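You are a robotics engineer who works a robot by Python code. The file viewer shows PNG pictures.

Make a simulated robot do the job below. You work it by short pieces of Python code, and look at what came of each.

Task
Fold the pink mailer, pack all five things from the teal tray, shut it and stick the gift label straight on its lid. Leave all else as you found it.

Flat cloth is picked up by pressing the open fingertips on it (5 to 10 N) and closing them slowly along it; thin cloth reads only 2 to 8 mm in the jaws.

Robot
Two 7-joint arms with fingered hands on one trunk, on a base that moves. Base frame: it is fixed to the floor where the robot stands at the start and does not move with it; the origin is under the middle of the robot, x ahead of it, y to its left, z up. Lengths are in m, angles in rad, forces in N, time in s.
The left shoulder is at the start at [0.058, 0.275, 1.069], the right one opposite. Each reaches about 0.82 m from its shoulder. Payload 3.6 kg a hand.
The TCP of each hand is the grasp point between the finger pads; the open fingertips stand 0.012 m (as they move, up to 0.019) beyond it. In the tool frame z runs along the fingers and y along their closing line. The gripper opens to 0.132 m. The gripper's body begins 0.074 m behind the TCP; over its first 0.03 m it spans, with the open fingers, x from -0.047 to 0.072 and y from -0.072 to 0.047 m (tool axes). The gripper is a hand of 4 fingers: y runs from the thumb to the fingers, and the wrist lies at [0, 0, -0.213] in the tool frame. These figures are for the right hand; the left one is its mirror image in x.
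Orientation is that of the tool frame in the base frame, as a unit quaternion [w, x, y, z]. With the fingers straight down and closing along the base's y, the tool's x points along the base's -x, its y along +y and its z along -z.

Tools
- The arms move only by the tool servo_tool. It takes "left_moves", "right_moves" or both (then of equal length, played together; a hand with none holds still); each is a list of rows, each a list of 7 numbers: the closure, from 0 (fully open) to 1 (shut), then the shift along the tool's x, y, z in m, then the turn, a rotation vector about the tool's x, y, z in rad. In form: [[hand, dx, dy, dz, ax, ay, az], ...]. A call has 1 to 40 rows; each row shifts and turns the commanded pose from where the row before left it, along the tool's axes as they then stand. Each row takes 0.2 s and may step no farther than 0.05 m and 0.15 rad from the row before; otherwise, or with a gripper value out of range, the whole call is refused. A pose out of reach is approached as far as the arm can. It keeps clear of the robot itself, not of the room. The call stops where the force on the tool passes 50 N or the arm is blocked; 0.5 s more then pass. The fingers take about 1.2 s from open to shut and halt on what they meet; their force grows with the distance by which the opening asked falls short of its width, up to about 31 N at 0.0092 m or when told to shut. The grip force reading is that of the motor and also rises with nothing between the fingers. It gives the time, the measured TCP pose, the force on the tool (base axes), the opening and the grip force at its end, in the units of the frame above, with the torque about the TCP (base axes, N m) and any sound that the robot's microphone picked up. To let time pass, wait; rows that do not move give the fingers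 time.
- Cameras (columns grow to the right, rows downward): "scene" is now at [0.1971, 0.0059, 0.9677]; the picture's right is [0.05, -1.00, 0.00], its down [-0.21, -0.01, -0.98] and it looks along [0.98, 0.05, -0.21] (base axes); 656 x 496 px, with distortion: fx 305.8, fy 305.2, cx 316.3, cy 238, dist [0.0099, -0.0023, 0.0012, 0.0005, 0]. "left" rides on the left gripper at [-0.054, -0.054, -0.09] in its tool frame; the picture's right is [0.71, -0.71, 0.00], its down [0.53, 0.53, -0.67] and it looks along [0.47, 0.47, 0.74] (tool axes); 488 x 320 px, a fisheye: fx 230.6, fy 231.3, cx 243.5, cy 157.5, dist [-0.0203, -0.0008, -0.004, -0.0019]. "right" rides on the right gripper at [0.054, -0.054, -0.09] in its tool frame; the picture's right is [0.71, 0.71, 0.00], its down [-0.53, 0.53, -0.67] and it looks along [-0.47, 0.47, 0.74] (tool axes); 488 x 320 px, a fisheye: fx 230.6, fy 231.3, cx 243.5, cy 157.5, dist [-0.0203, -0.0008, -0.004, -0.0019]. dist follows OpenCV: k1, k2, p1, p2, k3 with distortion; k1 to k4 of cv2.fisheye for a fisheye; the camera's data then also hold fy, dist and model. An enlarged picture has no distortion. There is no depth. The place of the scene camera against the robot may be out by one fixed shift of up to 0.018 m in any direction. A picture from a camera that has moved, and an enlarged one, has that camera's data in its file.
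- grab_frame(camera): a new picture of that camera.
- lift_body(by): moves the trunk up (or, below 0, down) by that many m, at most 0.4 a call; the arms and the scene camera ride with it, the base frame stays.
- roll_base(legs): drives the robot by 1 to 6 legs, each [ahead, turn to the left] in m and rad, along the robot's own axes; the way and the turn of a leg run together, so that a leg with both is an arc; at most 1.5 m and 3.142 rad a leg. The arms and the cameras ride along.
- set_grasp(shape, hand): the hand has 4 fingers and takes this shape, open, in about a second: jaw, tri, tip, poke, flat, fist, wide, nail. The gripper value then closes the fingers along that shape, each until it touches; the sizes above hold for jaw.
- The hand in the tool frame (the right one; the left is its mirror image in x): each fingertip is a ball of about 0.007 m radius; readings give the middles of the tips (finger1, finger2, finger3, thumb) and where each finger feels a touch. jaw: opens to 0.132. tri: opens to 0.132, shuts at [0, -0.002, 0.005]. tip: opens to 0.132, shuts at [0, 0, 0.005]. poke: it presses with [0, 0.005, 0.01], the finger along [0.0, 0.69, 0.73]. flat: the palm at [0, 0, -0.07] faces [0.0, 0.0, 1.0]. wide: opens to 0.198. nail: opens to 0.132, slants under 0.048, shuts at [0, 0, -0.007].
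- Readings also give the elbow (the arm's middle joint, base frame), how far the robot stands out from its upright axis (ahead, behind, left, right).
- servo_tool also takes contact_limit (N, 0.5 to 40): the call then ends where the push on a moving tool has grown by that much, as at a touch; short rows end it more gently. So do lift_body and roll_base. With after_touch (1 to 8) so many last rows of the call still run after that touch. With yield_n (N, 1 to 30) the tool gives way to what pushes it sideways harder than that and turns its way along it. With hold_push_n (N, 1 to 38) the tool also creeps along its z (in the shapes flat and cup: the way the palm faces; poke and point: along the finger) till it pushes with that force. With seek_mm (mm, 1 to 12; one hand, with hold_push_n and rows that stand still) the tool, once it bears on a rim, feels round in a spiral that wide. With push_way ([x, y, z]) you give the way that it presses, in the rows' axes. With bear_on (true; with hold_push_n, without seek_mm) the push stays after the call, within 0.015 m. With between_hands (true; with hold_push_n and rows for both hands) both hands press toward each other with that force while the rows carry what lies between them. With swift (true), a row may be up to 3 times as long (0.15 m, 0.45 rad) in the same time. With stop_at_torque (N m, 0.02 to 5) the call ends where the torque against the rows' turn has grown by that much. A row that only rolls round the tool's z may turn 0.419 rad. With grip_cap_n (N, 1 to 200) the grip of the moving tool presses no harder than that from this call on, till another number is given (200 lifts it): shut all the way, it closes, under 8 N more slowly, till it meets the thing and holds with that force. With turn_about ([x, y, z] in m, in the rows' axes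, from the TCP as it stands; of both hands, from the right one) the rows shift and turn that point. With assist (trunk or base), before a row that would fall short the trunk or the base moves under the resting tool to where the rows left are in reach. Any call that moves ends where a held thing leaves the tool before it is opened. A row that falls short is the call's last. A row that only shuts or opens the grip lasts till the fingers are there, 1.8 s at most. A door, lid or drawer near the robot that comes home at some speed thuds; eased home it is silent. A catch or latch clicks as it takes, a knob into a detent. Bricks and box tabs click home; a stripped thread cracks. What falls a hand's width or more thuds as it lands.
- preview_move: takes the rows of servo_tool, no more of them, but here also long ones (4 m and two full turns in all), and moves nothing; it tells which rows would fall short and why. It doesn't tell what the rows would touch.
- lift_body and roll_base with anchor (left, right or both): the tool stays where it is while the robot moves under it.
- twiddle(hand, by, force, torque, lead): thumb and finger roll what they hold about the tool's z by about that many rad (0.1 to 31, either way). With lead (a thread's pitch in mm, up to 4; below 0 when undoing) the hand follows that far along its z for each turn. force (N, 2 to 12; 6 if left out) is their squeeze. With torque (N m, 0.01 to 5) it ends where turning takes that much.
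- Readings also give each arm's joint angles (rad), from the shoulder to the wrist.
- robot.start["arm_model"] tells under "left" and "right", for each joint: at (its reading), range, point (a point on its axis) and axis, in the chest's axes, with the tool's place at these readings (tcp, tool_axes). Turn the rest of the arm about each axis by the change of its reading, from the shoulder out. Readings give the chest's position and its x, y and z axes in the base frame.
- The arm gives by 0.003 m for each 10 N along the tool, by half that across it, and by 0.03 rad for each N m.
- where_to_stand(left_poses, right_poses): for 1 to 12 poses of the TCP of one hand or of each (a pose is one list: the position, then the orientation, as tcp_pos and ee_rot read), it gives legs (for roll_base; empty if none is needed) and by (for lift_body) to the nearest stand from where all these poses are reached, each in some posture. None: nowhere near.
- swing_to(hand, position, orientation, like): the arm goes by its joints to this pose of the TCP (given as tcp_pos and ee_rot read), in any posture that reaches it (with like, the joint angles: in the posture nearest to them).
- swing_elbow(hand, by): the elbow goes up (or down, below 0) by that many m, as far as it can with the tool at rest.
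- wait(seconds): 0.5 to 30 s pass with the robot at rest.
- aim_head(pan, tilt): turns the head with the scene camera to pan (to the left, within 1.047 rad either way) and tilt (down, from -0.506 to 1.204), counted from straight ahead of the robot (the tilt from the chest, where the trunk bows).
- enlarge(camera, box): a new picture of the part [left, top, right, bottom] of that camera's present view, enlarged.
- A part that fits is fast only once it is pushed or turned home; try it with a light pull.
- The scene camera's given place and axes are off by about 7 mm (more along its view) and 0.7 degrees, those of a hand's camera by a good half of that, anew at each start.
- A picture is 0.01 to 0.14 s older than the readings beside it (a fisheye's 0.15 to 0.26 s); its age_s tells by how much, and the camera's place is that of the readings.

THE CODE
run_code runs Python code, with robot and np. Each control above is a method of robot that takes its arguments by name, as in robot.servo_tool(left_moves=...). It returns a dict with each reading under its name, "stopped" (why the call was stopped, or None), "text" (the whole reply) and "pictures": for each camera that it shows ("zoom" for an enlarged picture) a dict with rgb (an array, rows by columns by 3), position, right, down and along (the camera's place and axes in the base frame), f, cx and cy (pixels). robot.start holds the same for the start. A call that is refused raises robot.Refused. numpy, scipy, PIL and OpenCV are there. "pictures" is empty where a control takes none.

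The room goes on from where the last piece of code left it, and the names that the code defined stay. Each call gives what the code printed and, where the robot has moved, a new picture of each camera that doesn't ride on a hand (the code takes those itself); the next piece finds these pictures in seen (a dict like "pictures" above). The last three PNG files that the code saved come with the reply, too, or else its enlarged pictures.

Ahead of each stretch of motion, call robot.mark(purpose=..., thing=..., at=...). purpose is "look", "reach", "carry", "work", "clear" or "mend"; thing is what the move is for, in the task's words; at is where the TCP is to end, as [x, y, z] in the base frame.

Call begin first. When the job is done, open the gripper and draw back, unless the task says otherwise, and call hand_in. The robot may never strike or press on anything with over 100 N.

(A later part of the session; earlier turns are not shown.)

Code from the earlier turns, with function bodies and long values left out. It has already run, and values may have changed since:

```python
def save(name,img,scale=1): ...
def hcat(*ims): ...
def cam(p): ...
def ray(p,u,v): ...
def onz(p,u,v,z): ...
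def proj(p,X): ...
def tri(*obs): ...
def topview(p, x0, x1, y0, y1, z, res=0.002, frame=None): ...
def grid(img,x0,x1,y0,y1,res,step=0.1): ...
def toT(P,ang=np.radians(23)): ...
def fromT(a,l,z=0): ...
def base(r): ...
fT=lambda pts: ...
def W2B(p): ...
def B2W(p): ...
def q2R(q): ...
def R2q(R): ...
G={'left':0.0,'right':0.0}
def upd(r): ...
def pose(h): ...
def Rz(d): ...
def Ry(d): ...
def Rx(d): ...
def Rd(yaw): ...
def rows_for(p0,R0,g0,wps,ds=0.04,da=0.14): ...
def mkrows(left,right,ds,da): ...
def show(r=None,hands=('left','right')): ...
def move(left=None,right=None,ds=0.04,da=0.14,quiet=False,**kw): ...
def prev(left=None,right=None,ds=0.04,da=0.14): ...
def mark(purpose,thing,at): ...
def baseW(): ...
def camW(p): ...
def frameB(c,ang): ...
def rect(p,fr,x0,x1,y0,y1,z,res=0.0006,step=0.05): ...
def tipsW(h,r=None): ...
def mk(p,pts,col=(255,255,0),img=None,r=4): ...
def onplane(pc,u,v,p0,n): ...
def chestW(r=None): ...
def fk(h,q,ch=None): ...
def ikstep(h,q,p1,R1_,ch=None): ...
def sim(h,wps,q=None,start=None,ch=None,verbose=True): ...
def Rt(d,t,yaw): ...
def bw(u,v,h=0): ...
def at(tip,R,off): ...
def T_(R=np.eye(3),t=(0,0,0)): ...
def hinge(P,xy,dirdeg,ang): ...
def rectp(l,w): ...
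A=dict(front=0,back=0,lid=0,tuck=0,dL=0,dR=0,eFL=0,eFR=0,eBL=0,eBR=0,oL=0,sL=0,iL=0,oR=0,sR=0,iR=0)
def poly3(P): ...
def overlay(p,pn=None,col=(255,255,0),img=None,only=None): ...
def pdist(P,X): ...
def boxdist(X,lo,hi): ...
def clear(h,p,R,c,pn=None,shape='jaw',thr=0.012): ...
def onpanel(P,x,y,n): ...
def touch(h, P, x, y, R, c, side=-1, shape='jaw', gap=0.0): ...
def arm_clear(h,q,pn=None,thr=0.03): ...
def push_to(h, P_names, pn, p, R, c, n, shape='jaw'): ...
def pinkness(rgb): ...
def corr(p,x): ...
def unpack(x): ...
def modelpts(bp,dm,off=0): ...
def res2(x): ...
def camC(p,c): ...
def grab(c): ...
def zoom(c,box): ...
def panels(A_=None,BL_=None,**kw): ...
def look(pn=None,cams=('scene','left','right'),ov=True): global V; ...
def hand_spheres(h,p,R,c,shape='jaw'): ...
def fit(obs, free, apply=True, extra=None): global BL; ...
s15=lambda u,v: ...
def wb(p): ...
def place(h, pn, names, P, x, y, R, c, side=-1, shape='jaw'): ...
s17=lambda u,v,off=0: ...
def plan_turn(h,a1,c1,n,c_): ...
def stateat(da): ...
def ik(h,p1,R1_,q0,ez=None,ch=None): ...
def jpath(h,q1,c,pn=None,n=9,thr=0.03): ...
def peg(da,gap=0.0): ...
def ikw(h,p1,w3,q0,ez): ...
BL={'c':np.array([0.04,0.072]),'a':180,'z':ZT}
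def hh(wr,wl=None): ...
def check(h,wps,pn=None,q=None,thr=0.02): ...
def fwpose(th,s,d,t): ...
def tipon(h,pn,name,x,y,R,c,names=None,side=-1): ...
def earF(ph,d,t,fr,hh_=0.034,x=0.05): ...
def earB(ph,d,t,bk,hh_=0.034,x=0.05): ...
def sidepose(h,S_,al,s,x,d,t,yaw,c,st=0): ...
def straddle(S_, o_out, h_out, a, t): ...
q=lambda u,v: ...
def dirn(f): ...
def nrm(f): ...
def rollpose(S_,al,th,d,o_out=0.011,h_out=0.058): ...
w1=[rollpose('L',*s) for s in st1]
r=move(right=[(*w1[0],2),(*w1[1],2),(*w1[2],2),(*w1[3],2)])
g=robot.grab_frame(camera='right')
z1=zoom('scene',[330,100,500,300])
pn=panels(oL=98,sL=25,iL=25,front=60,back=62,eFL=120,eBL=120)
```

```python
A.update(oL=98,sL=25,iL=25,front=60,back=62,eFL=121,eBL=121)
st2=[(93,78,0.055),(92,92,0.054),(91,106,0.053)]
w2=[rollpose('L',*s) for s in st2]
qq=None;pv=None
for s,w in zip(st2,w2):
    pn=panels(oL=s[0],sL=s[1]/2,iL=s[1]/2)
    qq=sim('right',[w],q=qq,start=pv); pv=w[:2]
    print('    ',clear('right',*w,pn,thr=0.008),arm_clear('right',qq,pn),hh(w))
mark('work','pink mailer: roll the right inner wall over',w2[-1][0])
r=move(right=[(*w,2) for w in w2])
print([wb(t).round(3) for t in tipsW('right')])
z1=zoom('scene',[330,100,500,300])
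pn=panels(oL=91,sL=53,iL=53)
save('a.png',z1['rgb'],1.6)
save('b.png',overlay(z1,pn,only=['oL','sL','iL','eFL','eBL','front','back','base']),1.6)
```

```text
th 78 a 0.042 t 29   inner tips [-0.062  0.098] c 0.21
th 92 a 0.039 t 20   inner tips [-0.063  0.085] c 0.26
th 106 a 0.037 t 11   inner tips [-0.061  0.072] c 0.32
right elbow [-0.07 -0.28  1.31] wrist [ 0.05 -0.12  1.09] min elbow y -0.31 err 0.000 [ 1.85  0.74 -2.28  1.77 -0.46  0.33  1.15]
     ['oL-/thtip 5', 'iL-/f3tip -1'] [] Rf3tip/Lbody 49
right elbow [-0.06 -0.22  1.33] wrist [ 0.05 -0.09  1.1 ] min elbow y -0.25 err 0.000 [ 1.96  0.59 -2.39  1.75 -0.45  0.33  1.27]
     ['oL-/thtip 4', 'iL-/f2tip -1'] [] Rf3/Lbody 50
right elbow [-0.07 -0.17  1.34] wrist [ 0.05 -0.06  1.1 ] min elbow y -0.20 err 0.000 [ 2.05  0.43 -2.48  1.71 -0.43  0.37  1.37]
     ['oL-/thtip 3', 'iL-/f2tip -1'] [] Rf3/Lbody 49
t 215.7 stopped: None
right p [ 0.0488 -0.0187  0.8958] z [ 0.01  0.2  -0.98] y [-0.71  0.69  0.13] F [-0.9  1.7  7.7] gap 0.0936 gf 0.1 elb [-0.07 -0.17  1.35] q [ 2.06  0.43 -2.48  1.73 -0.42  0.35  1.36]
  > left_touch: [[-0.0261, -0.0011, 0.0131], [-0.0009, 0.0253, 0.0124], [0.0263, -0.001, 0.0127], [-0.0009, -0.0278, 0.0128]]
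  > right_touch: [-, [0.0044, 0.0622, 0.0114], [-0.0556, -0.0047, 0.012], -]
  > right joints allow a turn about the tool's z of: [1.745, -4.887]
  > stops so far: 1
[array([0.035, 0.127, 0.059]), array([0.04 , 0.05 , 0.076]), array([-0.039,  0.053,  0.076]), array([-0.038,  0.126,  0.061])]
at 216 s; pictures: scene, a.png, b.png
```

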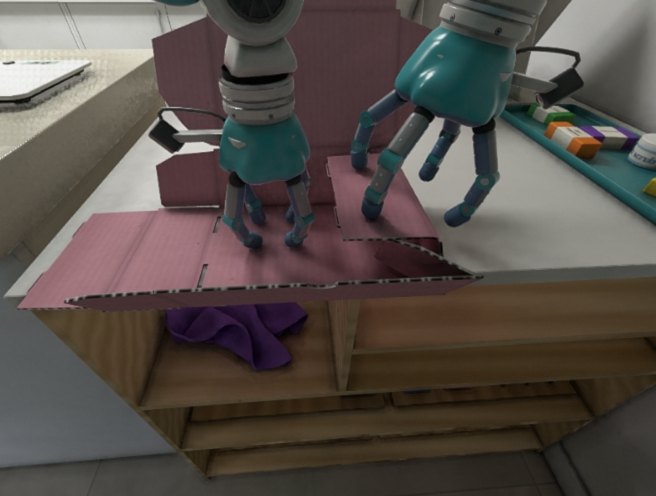

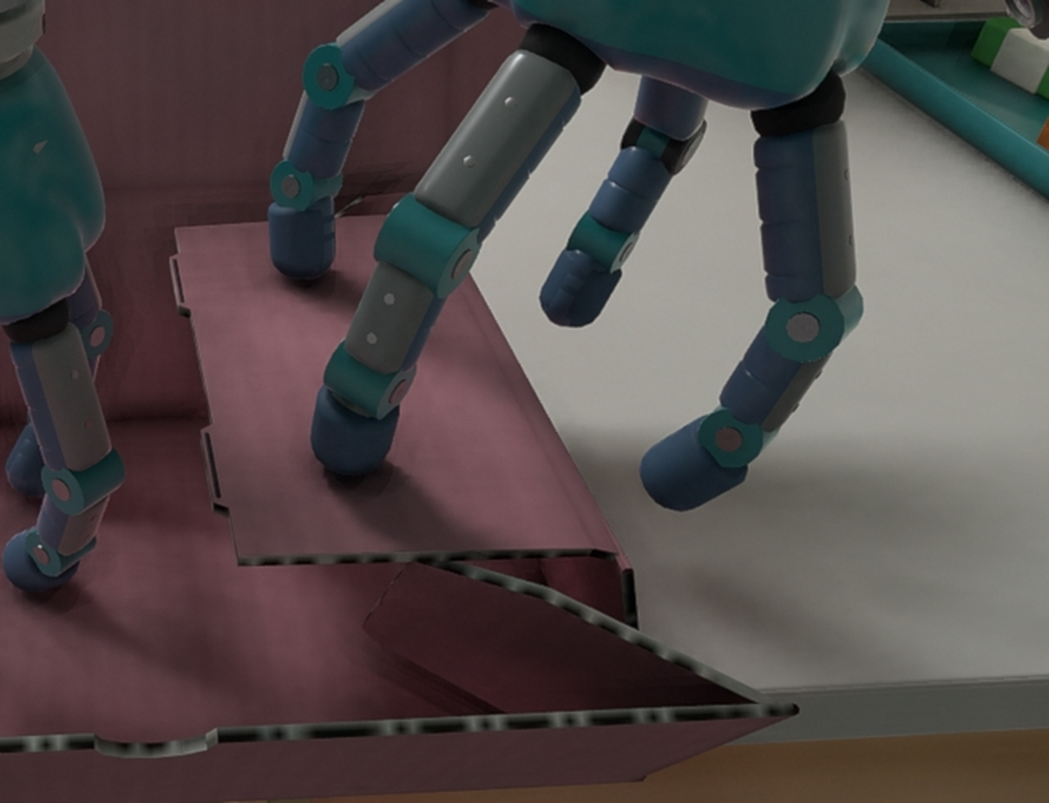

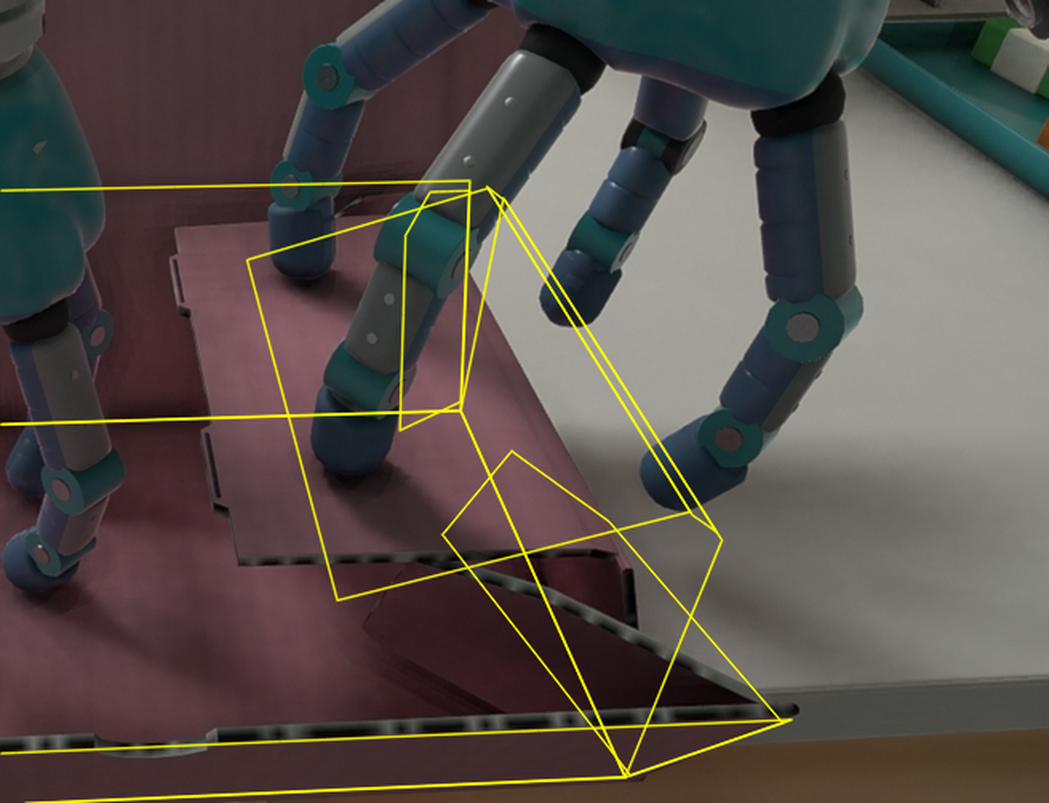

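```python
obs=[(z1,'iL',(0.071,-0.0725),q(238,561)),(z1,'iL',(0.071,0.0725),q(176,232)),(z1,'iL',(0,-0.0725),q(610,553)),(z1,'oL',(0.075,-0.076),q(628,572)),
 (z1,'eFL',(0.072,-0.003),q(364,628)),(z1,'eFL',(0.072,-0.056),q(408,562)),(z1,'eFL',(0.048,-0.068),q(548,596)),(z1,'front',(0.073,0.1175),q(790,708))]
A.update(oL=105,sL=37,iL=37,eFL=135,eBL=135)
fit(obs,['oL','sL','iL','eFL','front'],apply=True)
A['eBL']=A['eFL']
look(panels())
def frontpinch(ang,tilt,y=0.108,s=0.056,c=0.7):
    P=panels(front=ang)['front']; pt=onpanel(P,s,BL['c'][1]-y,0); R=Rt(180,tilt,135)
    return (pt-0.005*R[:,2],R,c)
p0,R0=pose('left')
f0=frontpinch(A['front'],0)
wl=[(p0+[-0.02,0,0.045],R0,0.7),(np.array([0.0,0.11,0.905]),f0[1],0.68),(f0[0]+[-0.008,0,0.03],f0[1],0.66),(f0[0],f0[1],0.68)]
check('left',wl)
prev(left=wl+[frontpinch(75,8),frontpinch(90,15)])
check('left',[frontpinch(90,15,c=0.92)],panels(front=90,eFL=92,oL=91,sL=48,iL=48))
```

```text
{'oL': np.float64(104.8), 'sL': np.float64(46.5), 'iL': np.float64(34.1), 'eFL': np.float64(148.1), 'front': np.float64(61.1)} res [ 2.2  3.2 18.9 12.5  4.9  2.8  5.9  2.3]
left elbow [-0.04  0.38  1.18] wrist [0.05 0.12 1.09] min elbow y 0.37 err 0.000 [ 1.47  0.41 -1.56  1.47 -1.62  1.26  2.14]
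      [0.049 0.115 0.88 ] [] [] Rf3/Lf3 46
left elbow [-0.04  0.39  1.2 ] wrist [-0.    0.11  1.12] min elbow y 0.38 err 0.000 [ 1.51  0.44 -1.55  1.68 -1.63  1.29  2.33]
      [0.    0.11  0.905] [] [] Rf2/Lf3 49
left elbow [-0.04  0.38  1.2 ] wrist [-0.06  0.11  1.12] min elbow y 0.38 err 0.000 [ 1.52  0.44 -1.57  1.9  -1.69  1.29  2.56]
      [-0.064  0.108  0.907] ['front-/f2tip 17'] [] Rf2/Lf3 47
left elbow [-0.04  0.38  1.18] wrist [-0.06  0.11  1.09] min elbow y 0.38 err 0.000 [ 1.48  0.42 -1.61  1.84 -1.74  1.26  2.53]
      [-0.056  0.108  0.877] ['front-/f2 6', 'iL-/f3 16'] [] Rf2/Lf3 46
9 rows: every row is in reach
left fingertips at the last pose, as now bent (base frame): [[1.301, 0.262, 0.874], [1.286, 0.297, 0.874], [1.253, 0.282, 0.864], [1.268, 0.248, 0.865]]
left elbow [-0.04  0.38  1.17] wrist [0.03 0.11 1.09] min elbow y 0.37 err 0.000 [ 1.42  0.39 -1.51  1.53 -1.43  1.36  2.16]
      [-0.027  0.108  0.884] ['front-/f2tip -1'] [] Rf2/Lf3 47
at 216 s; pictures: scene, a.png, b.png
```

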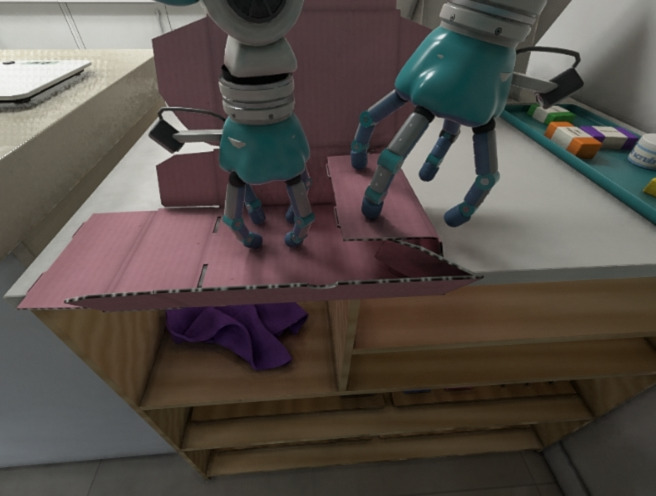

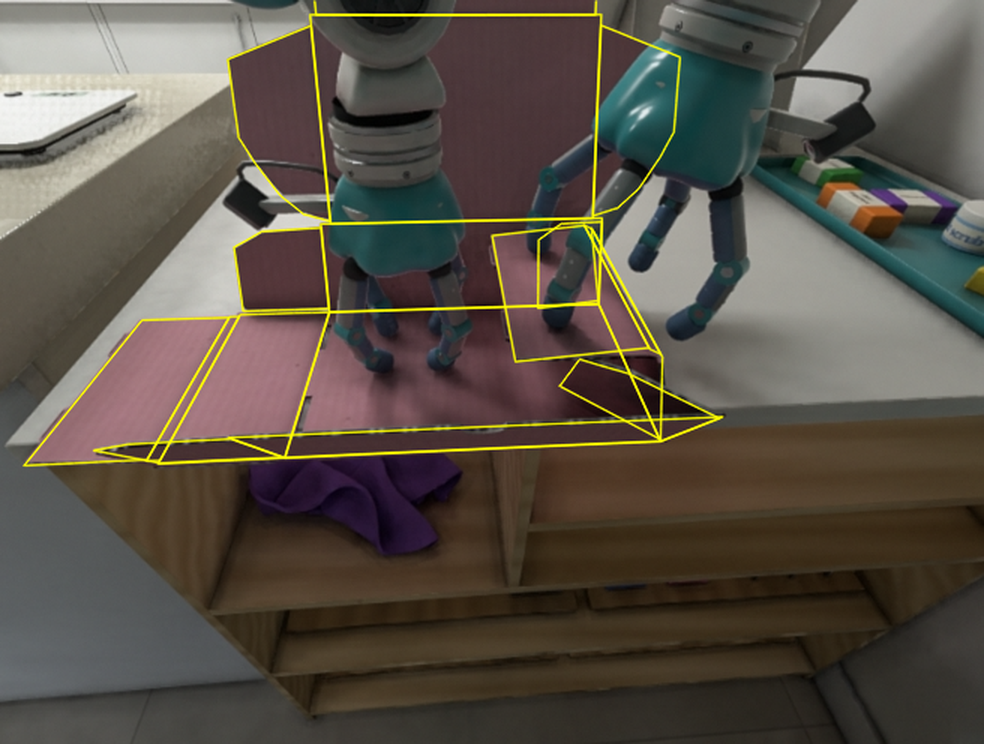

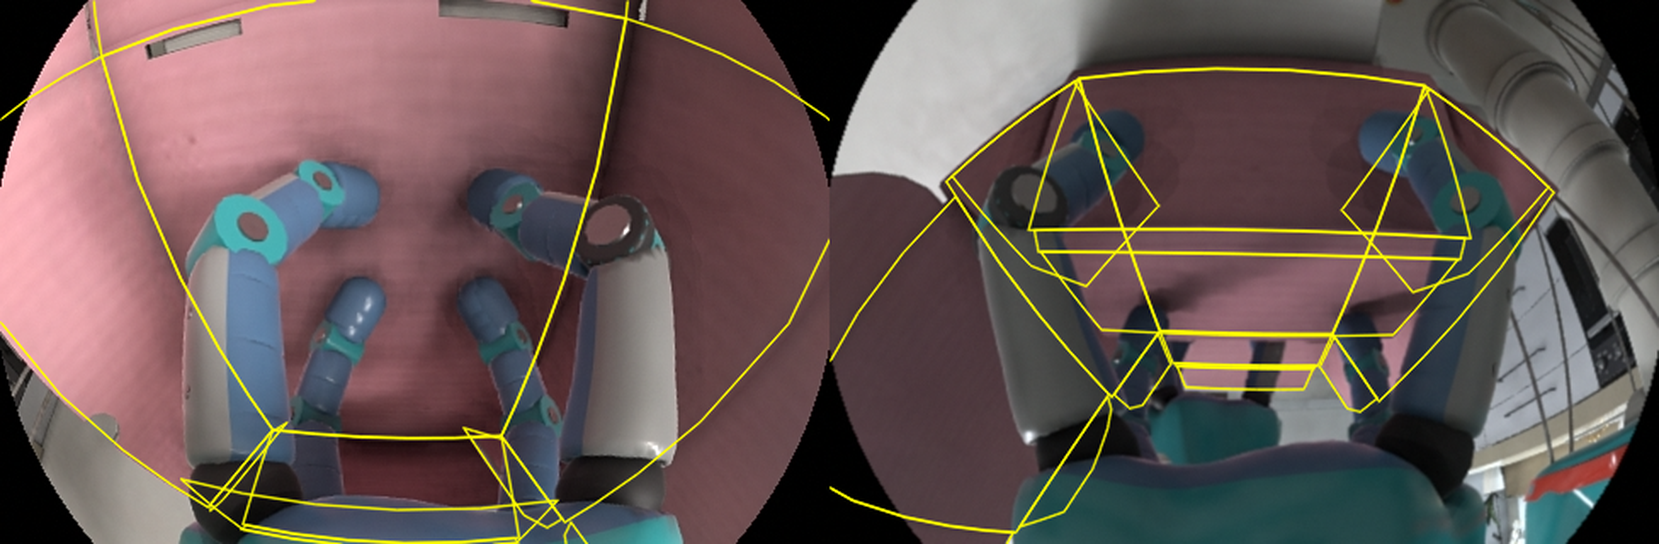

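```python
p,R=pose('right')
mark('work','pink mailer: stand the right side wall upright',p+[0,-0.018,0.001])
r=move(right=[(p+[0,-0.018,0.001],R,G['right'],3)])
print([wb(t).round(3) for t in tipsW('right')])
z1=zoom('scene',[330,100,500,300])
save('a.png',z1['rgb'],1.6)
save('b.png',overlay(z1,panels(oL=92,sL=46,iL=46,eFL=130,eBL=130),only=['oL','sL','iL','eFL','eBL','front','back','base']),1.6)
```

```text
t 216.8 stopped: None
right p [ 0.0489 -0.0345  0.8977] z [ 0.01  0.21 -0.98] y [-0.71  0.69  0.14] F [0.4 3.7 9.7] gap 0.0916 gf 0.0 elb [-0.06 -0.18  1.35] q [ 2.06  0.48 -2.5   1.75 -0.43  0.35  1.34]
  > left_touch: [[-0.0261, -0.0016, 0.0128], [-0.0005, 0.0257, 0.0132], [0.0253, -0.001, 0.0139], [-0.0009, -0.0282, 0.0132]]
  > right_touch: [-, [0.0047, 0.0551, 0.0124], [-0.0541, -0.0041, 0.0131], -]
  > right joints allow a turn about the tool's z of: [1.745, -4.887]
  > stops so far: 1
[array([0.035, 0.142, 0.061]), array([0.036, 0.07 , 0.077]), array([-0.037,  0.071,  0.076]), array([-0.037,  0.142,  0.063])]
at 217 s; pictures: scene, a.png, b.png
```

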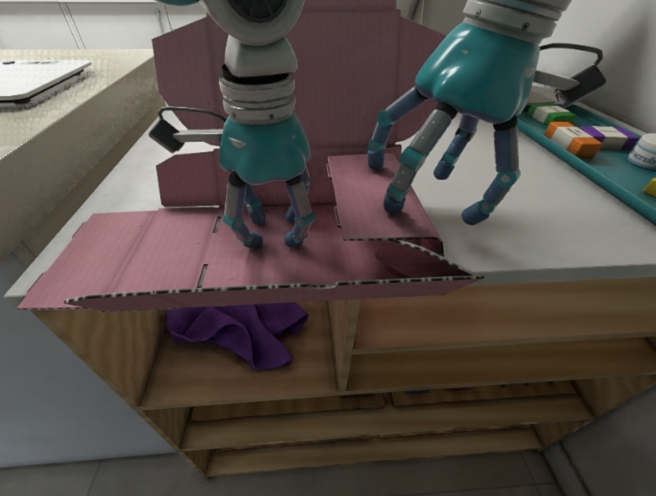

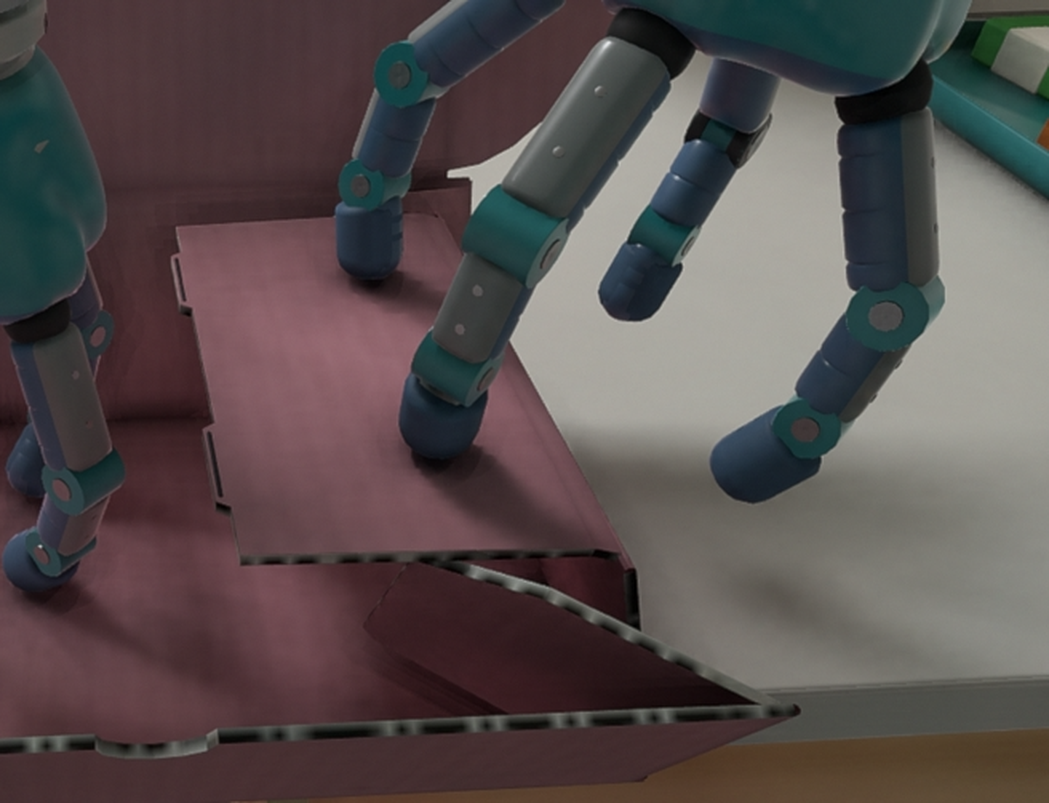

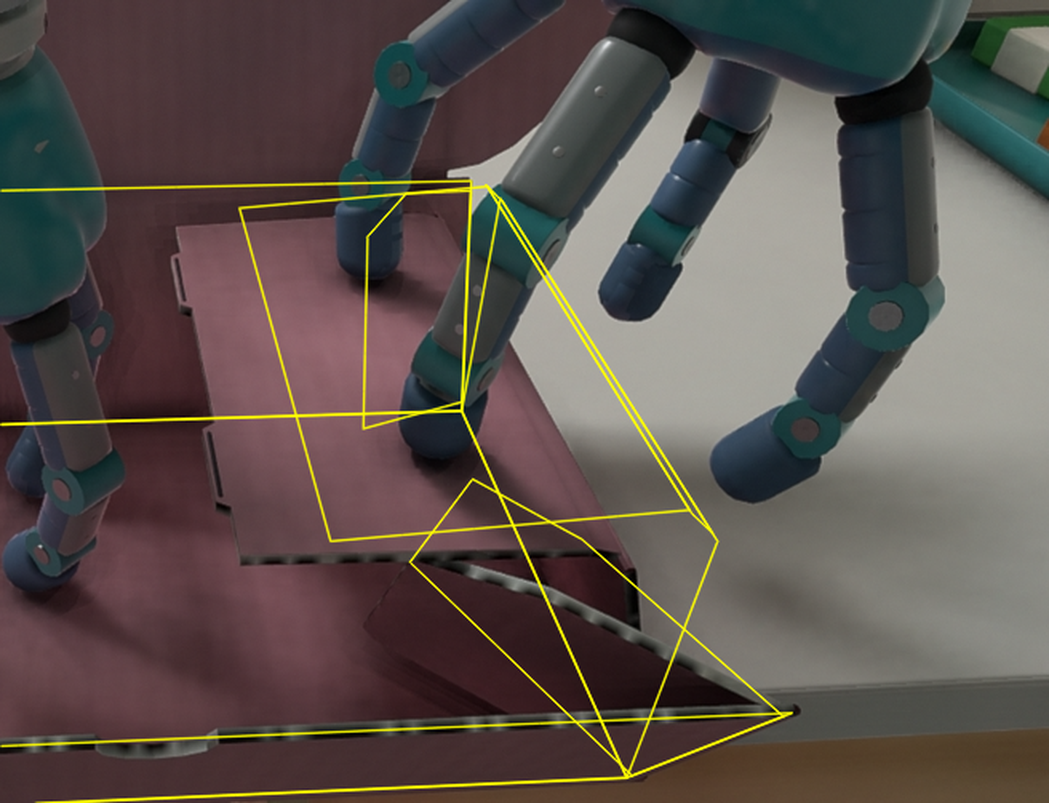

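```python
w=rollpose('L',95,68,0.052,o_out=0.016,h_out=0.07)
p,R=pose('right')
mark('work','pink mailer: ease the inner wall off the ears',w[0])
r=move(right=[(p+[0,0.002,0.014],R,G['right'],1),(w[0],w[1],G['right'],2)])
print([wb(t).round(3) for t in tipsW('right')])
z1=zoom('scene',[330,100,500,300])
save('a.png',z1['rgb'],1.6)
save('b.png',overlay(z1,panels(oL=95,sL=34,iL=34,eFL=115,eBL=115),only=['oL','sL','iL','eFL','eBL','front','back','base']),1.6)
```

```text
th 68 a 0.041 t 25   inner tips [-0.059  0.104] c 0.22
t 217.9 stopped: None
right p [ 0.0455 -0.0276  0.9118] z [-0.    0.4  -0.91] y [-0.7   0.65  0.29] F [-0.4 -0.7  1.2] gap 0.0888 gf 0.0 elb [-0.07 -0.25  1.33] q [ 1.95  0.68 -2.36  1.79 -0.43  0.33  1.2 ]
  > left_touch: [[-0.0253, 0.0003, 0.0129], [0.0008, 0.0258, 0.0131], [0.0261, -0.0004, 0.0129], [-0.0004, -0.0291, 0.0131]]
  > right_touch: [-, [-0.0012, 0.0534, 0.0129], [-0.0523, 0.0043, 0.0125], -]
  > right joints allow a turn about the tool's z of: [2.443, -4.712]
  > stops so far: 1
[array([0.039, 0.132, 0.069]), array([0.038, 0.065, 0.098]), array([-0.034,  0.066,  0.097]), array([-0.034,  0.131,  0.069])]
at 218 s; pictures: scene, a.png, b.png
```

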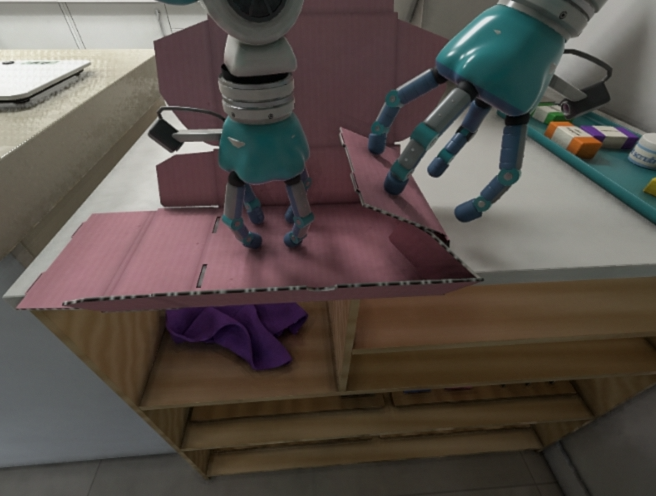

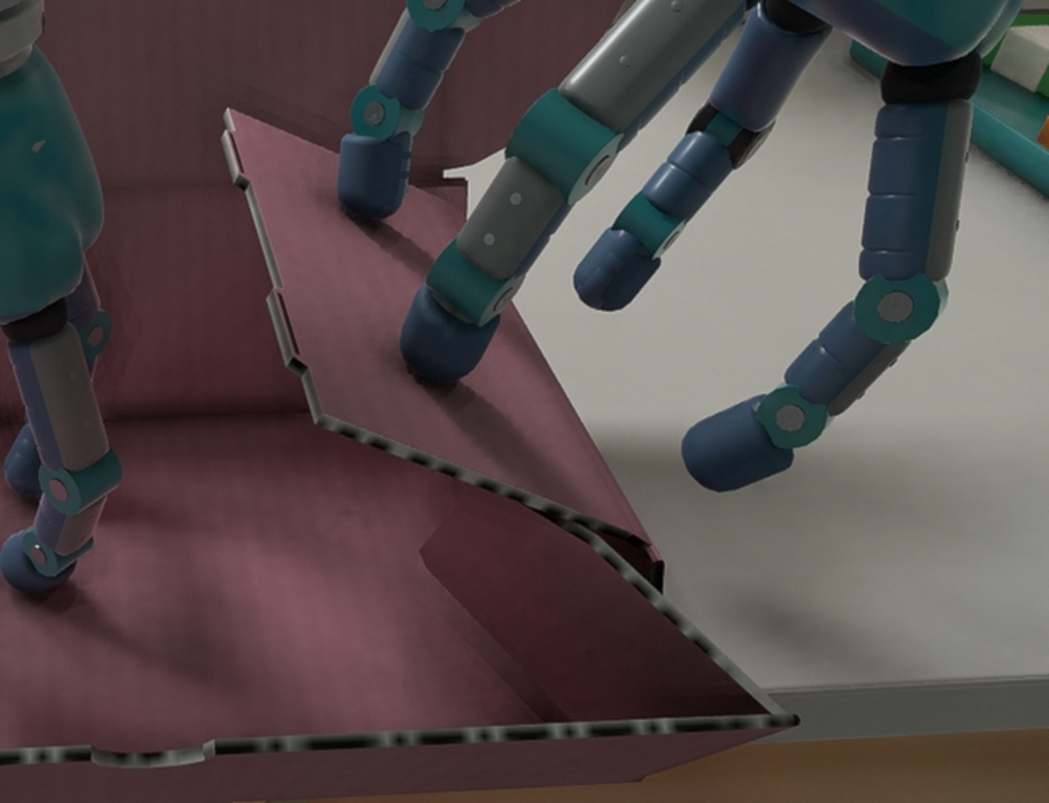

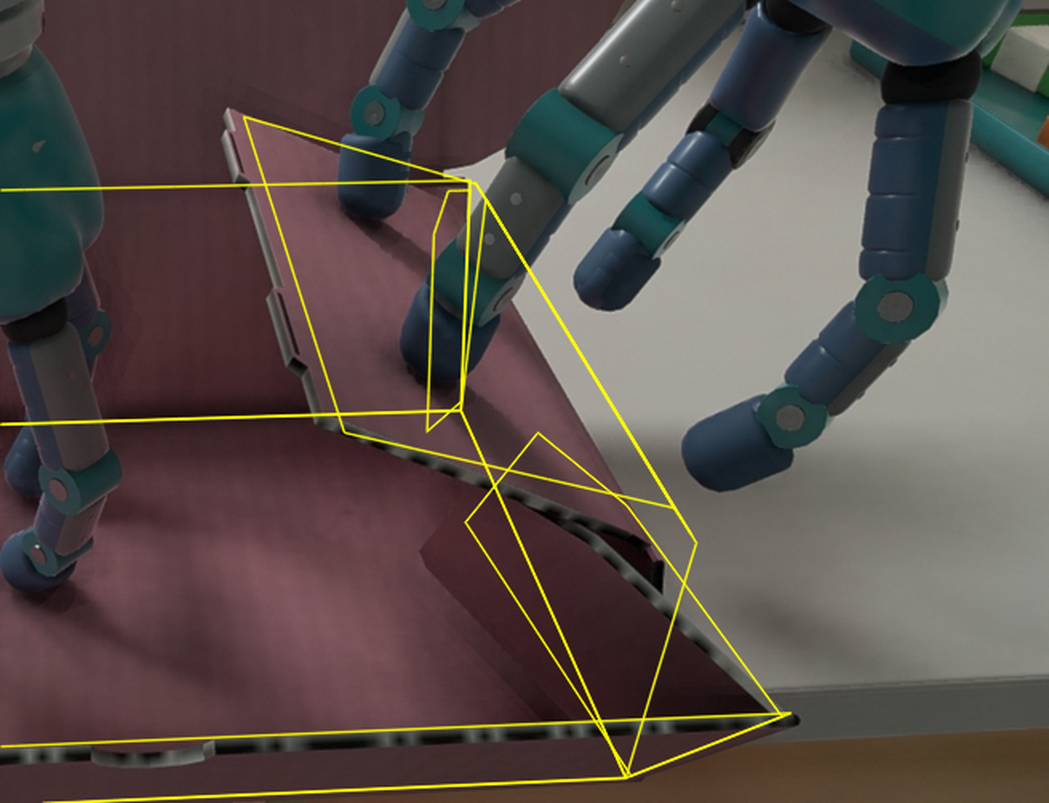

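```python
obs=[(z1,'iL',(0.071,-0.0725),q(320,422)),(z1,'iL',(0.071,0.0725),q(230,112)),(z1,'iL',(0,-0.0725),q(640,541)),(z1,'oL',(0.075,-0.076),q(658,564)),
 (z1,'eFL',(0.072,-0.003),q(420,550)),(z1,'eFL',(0.048,-0.068),q(590,540)),(z1,'front',(0.073,0.1175),q(790,720))]
A.update(oL=100,sL=30,iL=30,eFL=127,eBL=127)
fit(obs,['oL','sL','iL','eFL','front'],apply=True); A['eBL']=A['eFL']
p0,R0=pose('left')
f0=frontpinch(A['front'],0,y=0.11)
wl=[(p0+[-0.015,0,0.04],R0,0.7),(np.array([0.005,0.112,0.902]),f0[1],0.68),(f0[0]+[-0.006,0,0.028],f0[1],0.64),(f0[0],f0[1],0.66)]
mark('reach','pink mailer: front wall',f0[0])
r=move(left=wl)
look(panels())
```

```text
{'oL': np.float64(100.5), 'sL': np.float64(21.0), 'iL': np.float64(39.2), 'eFL': np.float64(127.2), 'front': np.float64(59.9)} res [ 2.4  4.7 19.5 10.6  1.1  1.9  1.7]
t 219.7 stopped: None
left p [-0.0569  0.1129  0.8713] z [-0.    0.01 -1.  ] y [-0.71 -0.71 -0.  ] F [0.4 0.  0.1] gap 0.0452 gf 0.1 elb [-0.03  0.38  1.18] q [ 1.46  0.42 -1.61  1.85 -1.75  1.27  2.54]
  > right_touch: [-, [-0.0007, 0.0546, 0.0107], -, -]
  > left joints allow a turn about the tool's z of: [5.411, -0.524]
  > stops so far: 1
at 220 s; pictures: scene, a.png, b.png
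```

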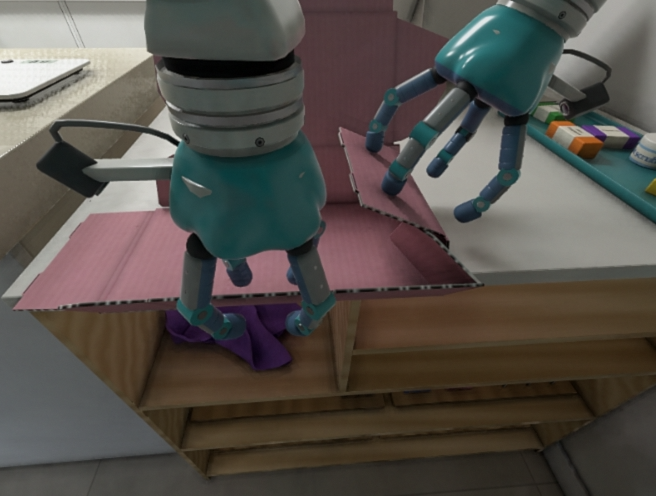

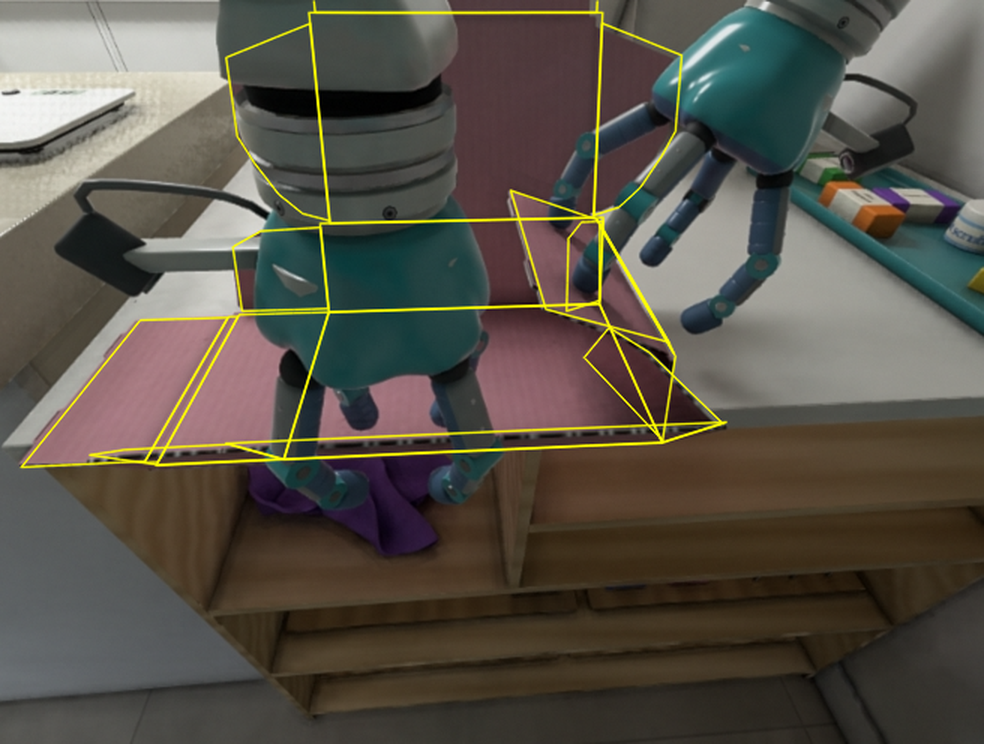

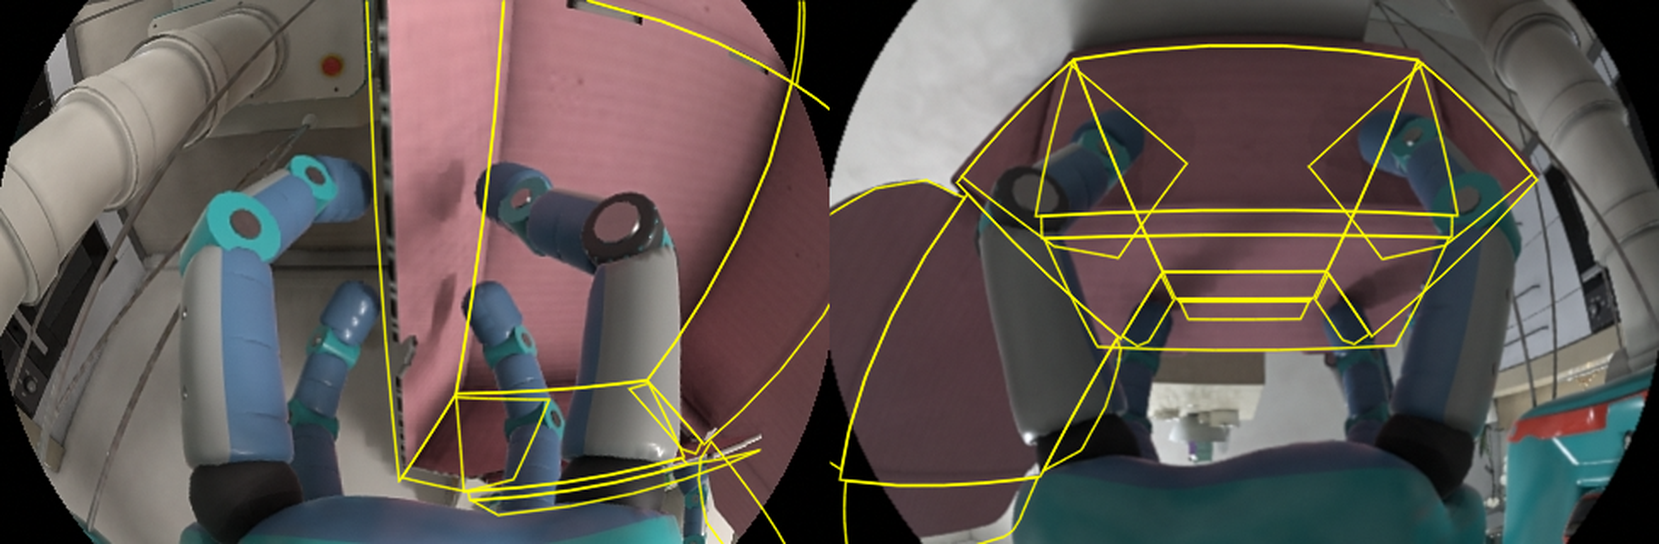

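```python
BL['c'][0]=0.0485
ya=0.113
mark('work','pink mailer: stand the front wall upright',frontpinch(88,14,y=ya,s=0.051)[0])
w0=frontpinch(61,0,y=ya,s=0.051,c=0.85)
r=move(left=[(*w0,2),(w0[0],w0[1],1.0,2),(*frontpinch(70,5,y=ya,s=0.051,c=1.0),2),(*frontpinch(80,10,y=ya,s=0.051,c=1.0),2)],grip_cap_n=20)
look(panels(front=80))
```

```text
t 222.6 stopped: None
left p [-0.0363  0.1146  0.8736] z [-0.17 -0.01 -0.99] y [-0.7  -0.71  0.12] F [-0.8  2.1 -1.1] gap 0.0224 gf 20.0 elb [-0.04  0.39  1.17] q [ 1.43  0.43 -1.54  1.67 -1.54  1.3   2.29]
  > left_touch: [[-0.0075, -0.0023, 0.0006], [0.0015, 0.0072, 0.0], [0.0098, 0.0045, 0.0087], [-0.004, -0.0065, 0.0065]]
  > right_touch: [-, [0.0039, 0.0502, 0.0126], -, -]
  > left joints allow a turn about the tool's z of: [5.236, -0.698]
  > stops so far: 1
at 223 s; pictures: scene, a.png, b.png
```

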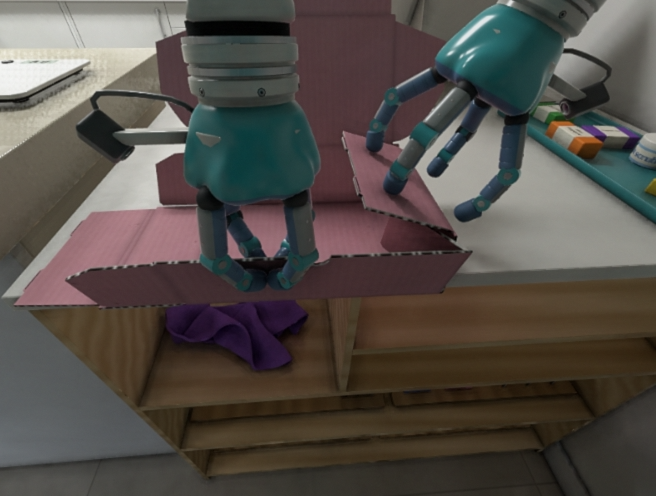

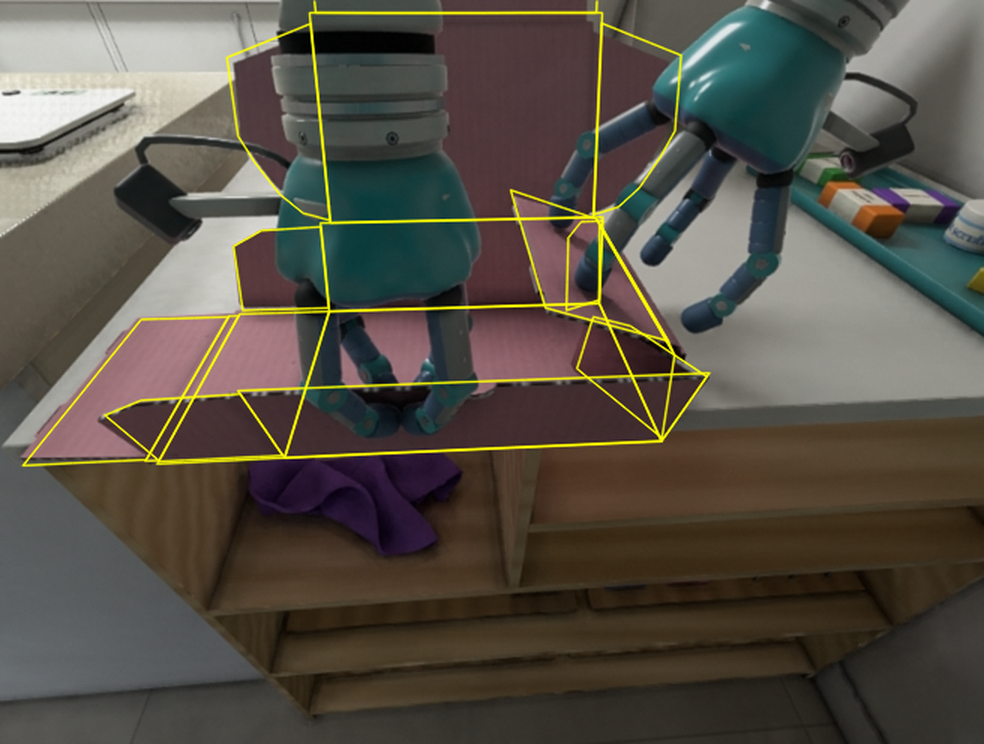

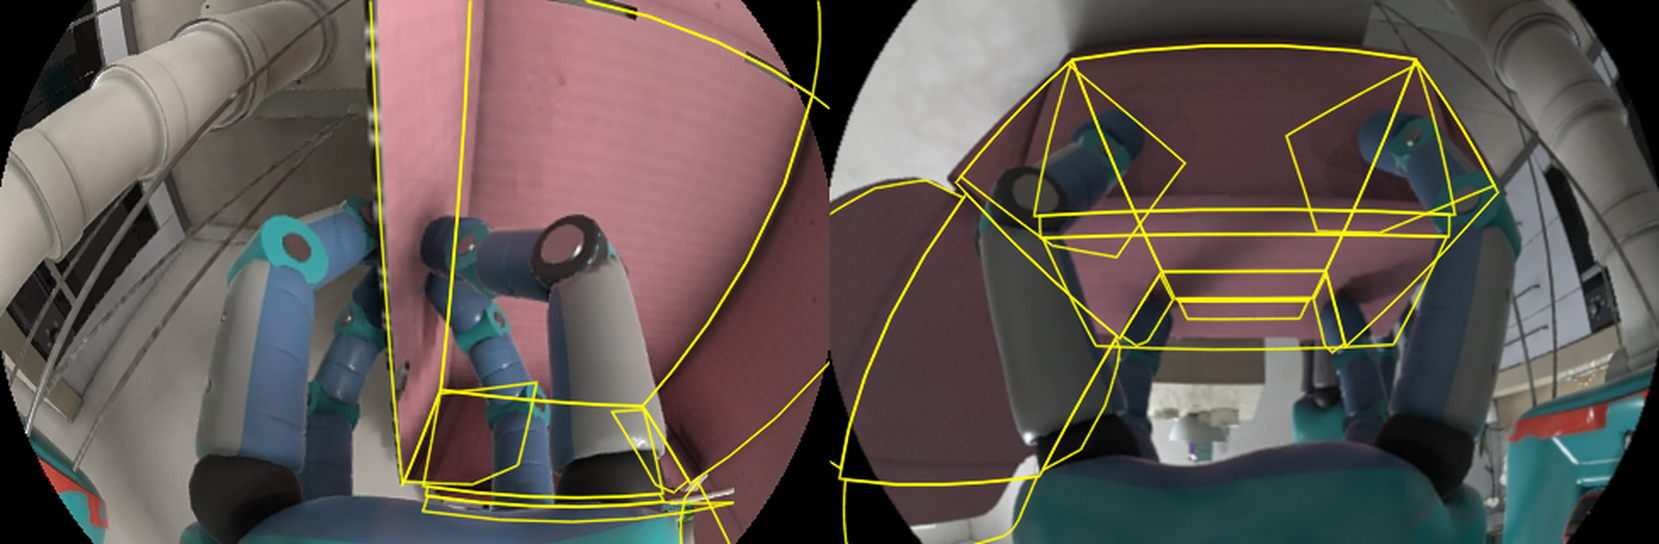

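```python
z1=zoom('scene',[330,100,500,300])
save('a.png',z1['rgb'],1.6)
z3=zoom('left',[230,220,488,320])
save('b.png',z3['rgb'],1.6)
```

```text
at 223 s; pictures: a.png, b.png
```

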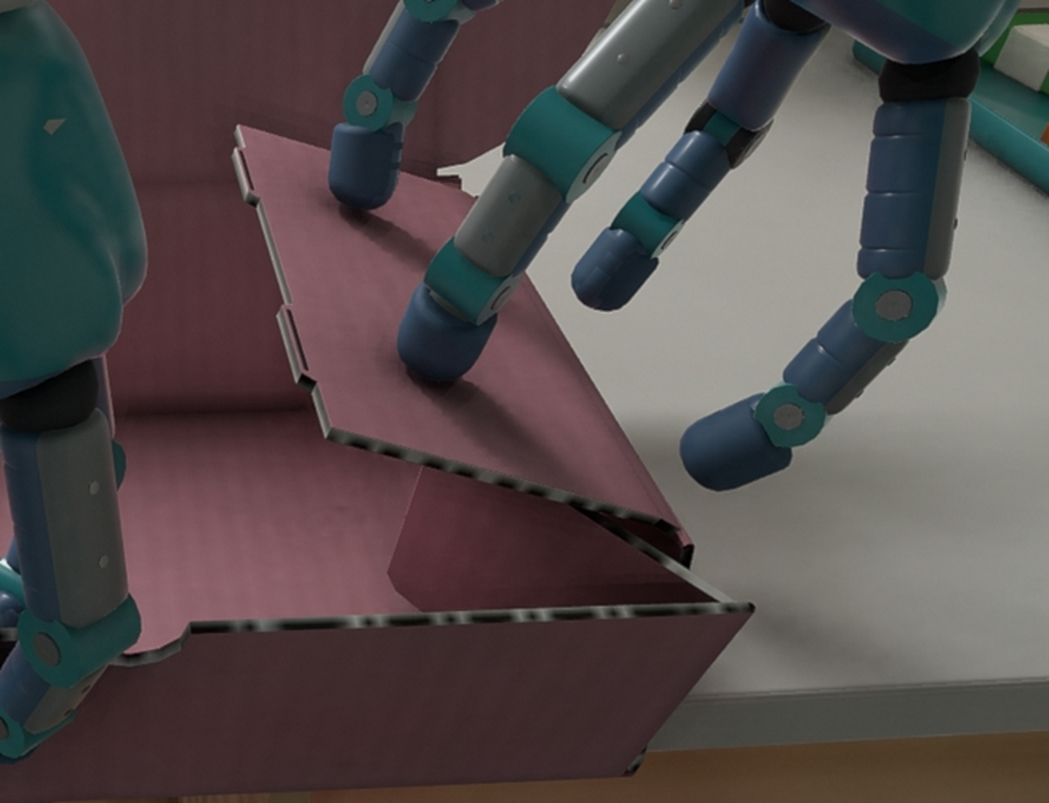

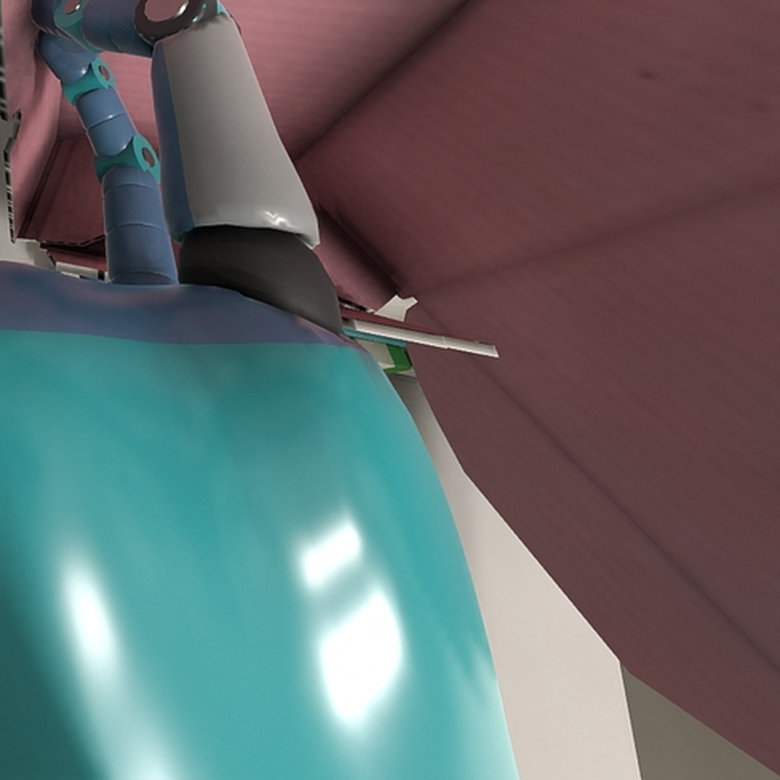

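```python
obs=[(z1,'iL',(0.071,-0.0725),q(328,434)),(z1,'iL',(0.071,0.0725),q(238,128)),(z1,'oL',(0.075,-0.076),q(688,548)),
 (z1,'eFL',(0.072,-0.003),q(388,572)),(z1,'front',(0.073,0.1175),q(748,607)),(z1,'front',(0.0,0.1175),q(632,770))]
A.update(oL=95,front=78)
fit(obs,['oL','sL','eFL','front','cx','cy'],apply=False)
p,R=pose('right')
BL['c'][0]=0.050
wl=[(*frontpinch(85,13,y=0.1146,s=0.0485,c=1.0),2),(*frontpinch(90,17,y=0.1146,s=0.0485,c=1.0),2)]
print(wl[0][0],wl[1][0])
mark('work','pink mailer: stand the front wall upright',wl[-1][0])
r=move(left=wl,right=[(p+[0,-0.010,0.006],R,G['right'],3)])
print(r['right_touch'])
z1=zoom('scene',[330,100,500,300])
save('a.png',z1['rgb'],1.6)
save('b.png',overlay(z1,panels(oL=90,sL=30,iL=30,eFL=95,eBL=100,front=90),only=['oL','sL','iL','eFL','eBL','front','back','base']),1.6)
```

```text
{'oL': np.float64(94.8), 'sL': np.float64(31.8), 'eFL': np.float64(129.1), 'front': np.float64(76.5), 'cx': np.float64(50.5), 'cy': np.float64(74.6)} res [3.  4.2 8.4 2.9 0.8 9.3]
[-0.0291  0.1146  0.8762] [-0.0245  0.1146  0.8763]
t 223.9 stopped: None
left p [-0.024   0.1118  0.8753] z [-0.3  -0.   -0.95] y [-0.67 -0.71  0.21] F [-0.7 -0.  -0.2] gap 0.022 gf 20.4 elb [-0.04  0.38  1.16] q [ 1.4   0.39 -1.5   1.5  -1.4   1.37  2.12]
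right p [ 0.047  -0.0372  0.916 ] z [-0.    0.4  -0.91] y [-0.7   0.65  0.29] F [-0.1  0.6  2.2] gap 0.0909 gf 0.1 elb [-0.07 -0.26  1.34] q [ 1.96  0.72 -2.36  1.8  -0.44  0.35  1.18]
  > left_touch: [[-0.0063, -0.0014, 0.0], [0.0013, 0.007, 0.0], [0.0079, 0.005, 0.0083], [-0.0032, -0.0062, 0.0049]]
  > right_touch: [-, [0.0037, 0.0571, 0.0121], -, -]
  > left joints allow a turn about the tool's z of: [5.061, -0.873]
  > right joints allow a turn about the tool's z of: [2.443, -4.712]
  > stops so far: 1
[None, [0.0037, 0.0571, 0.0121], None, None]
at 224 s; pictures: scene, a.png, b.png
```

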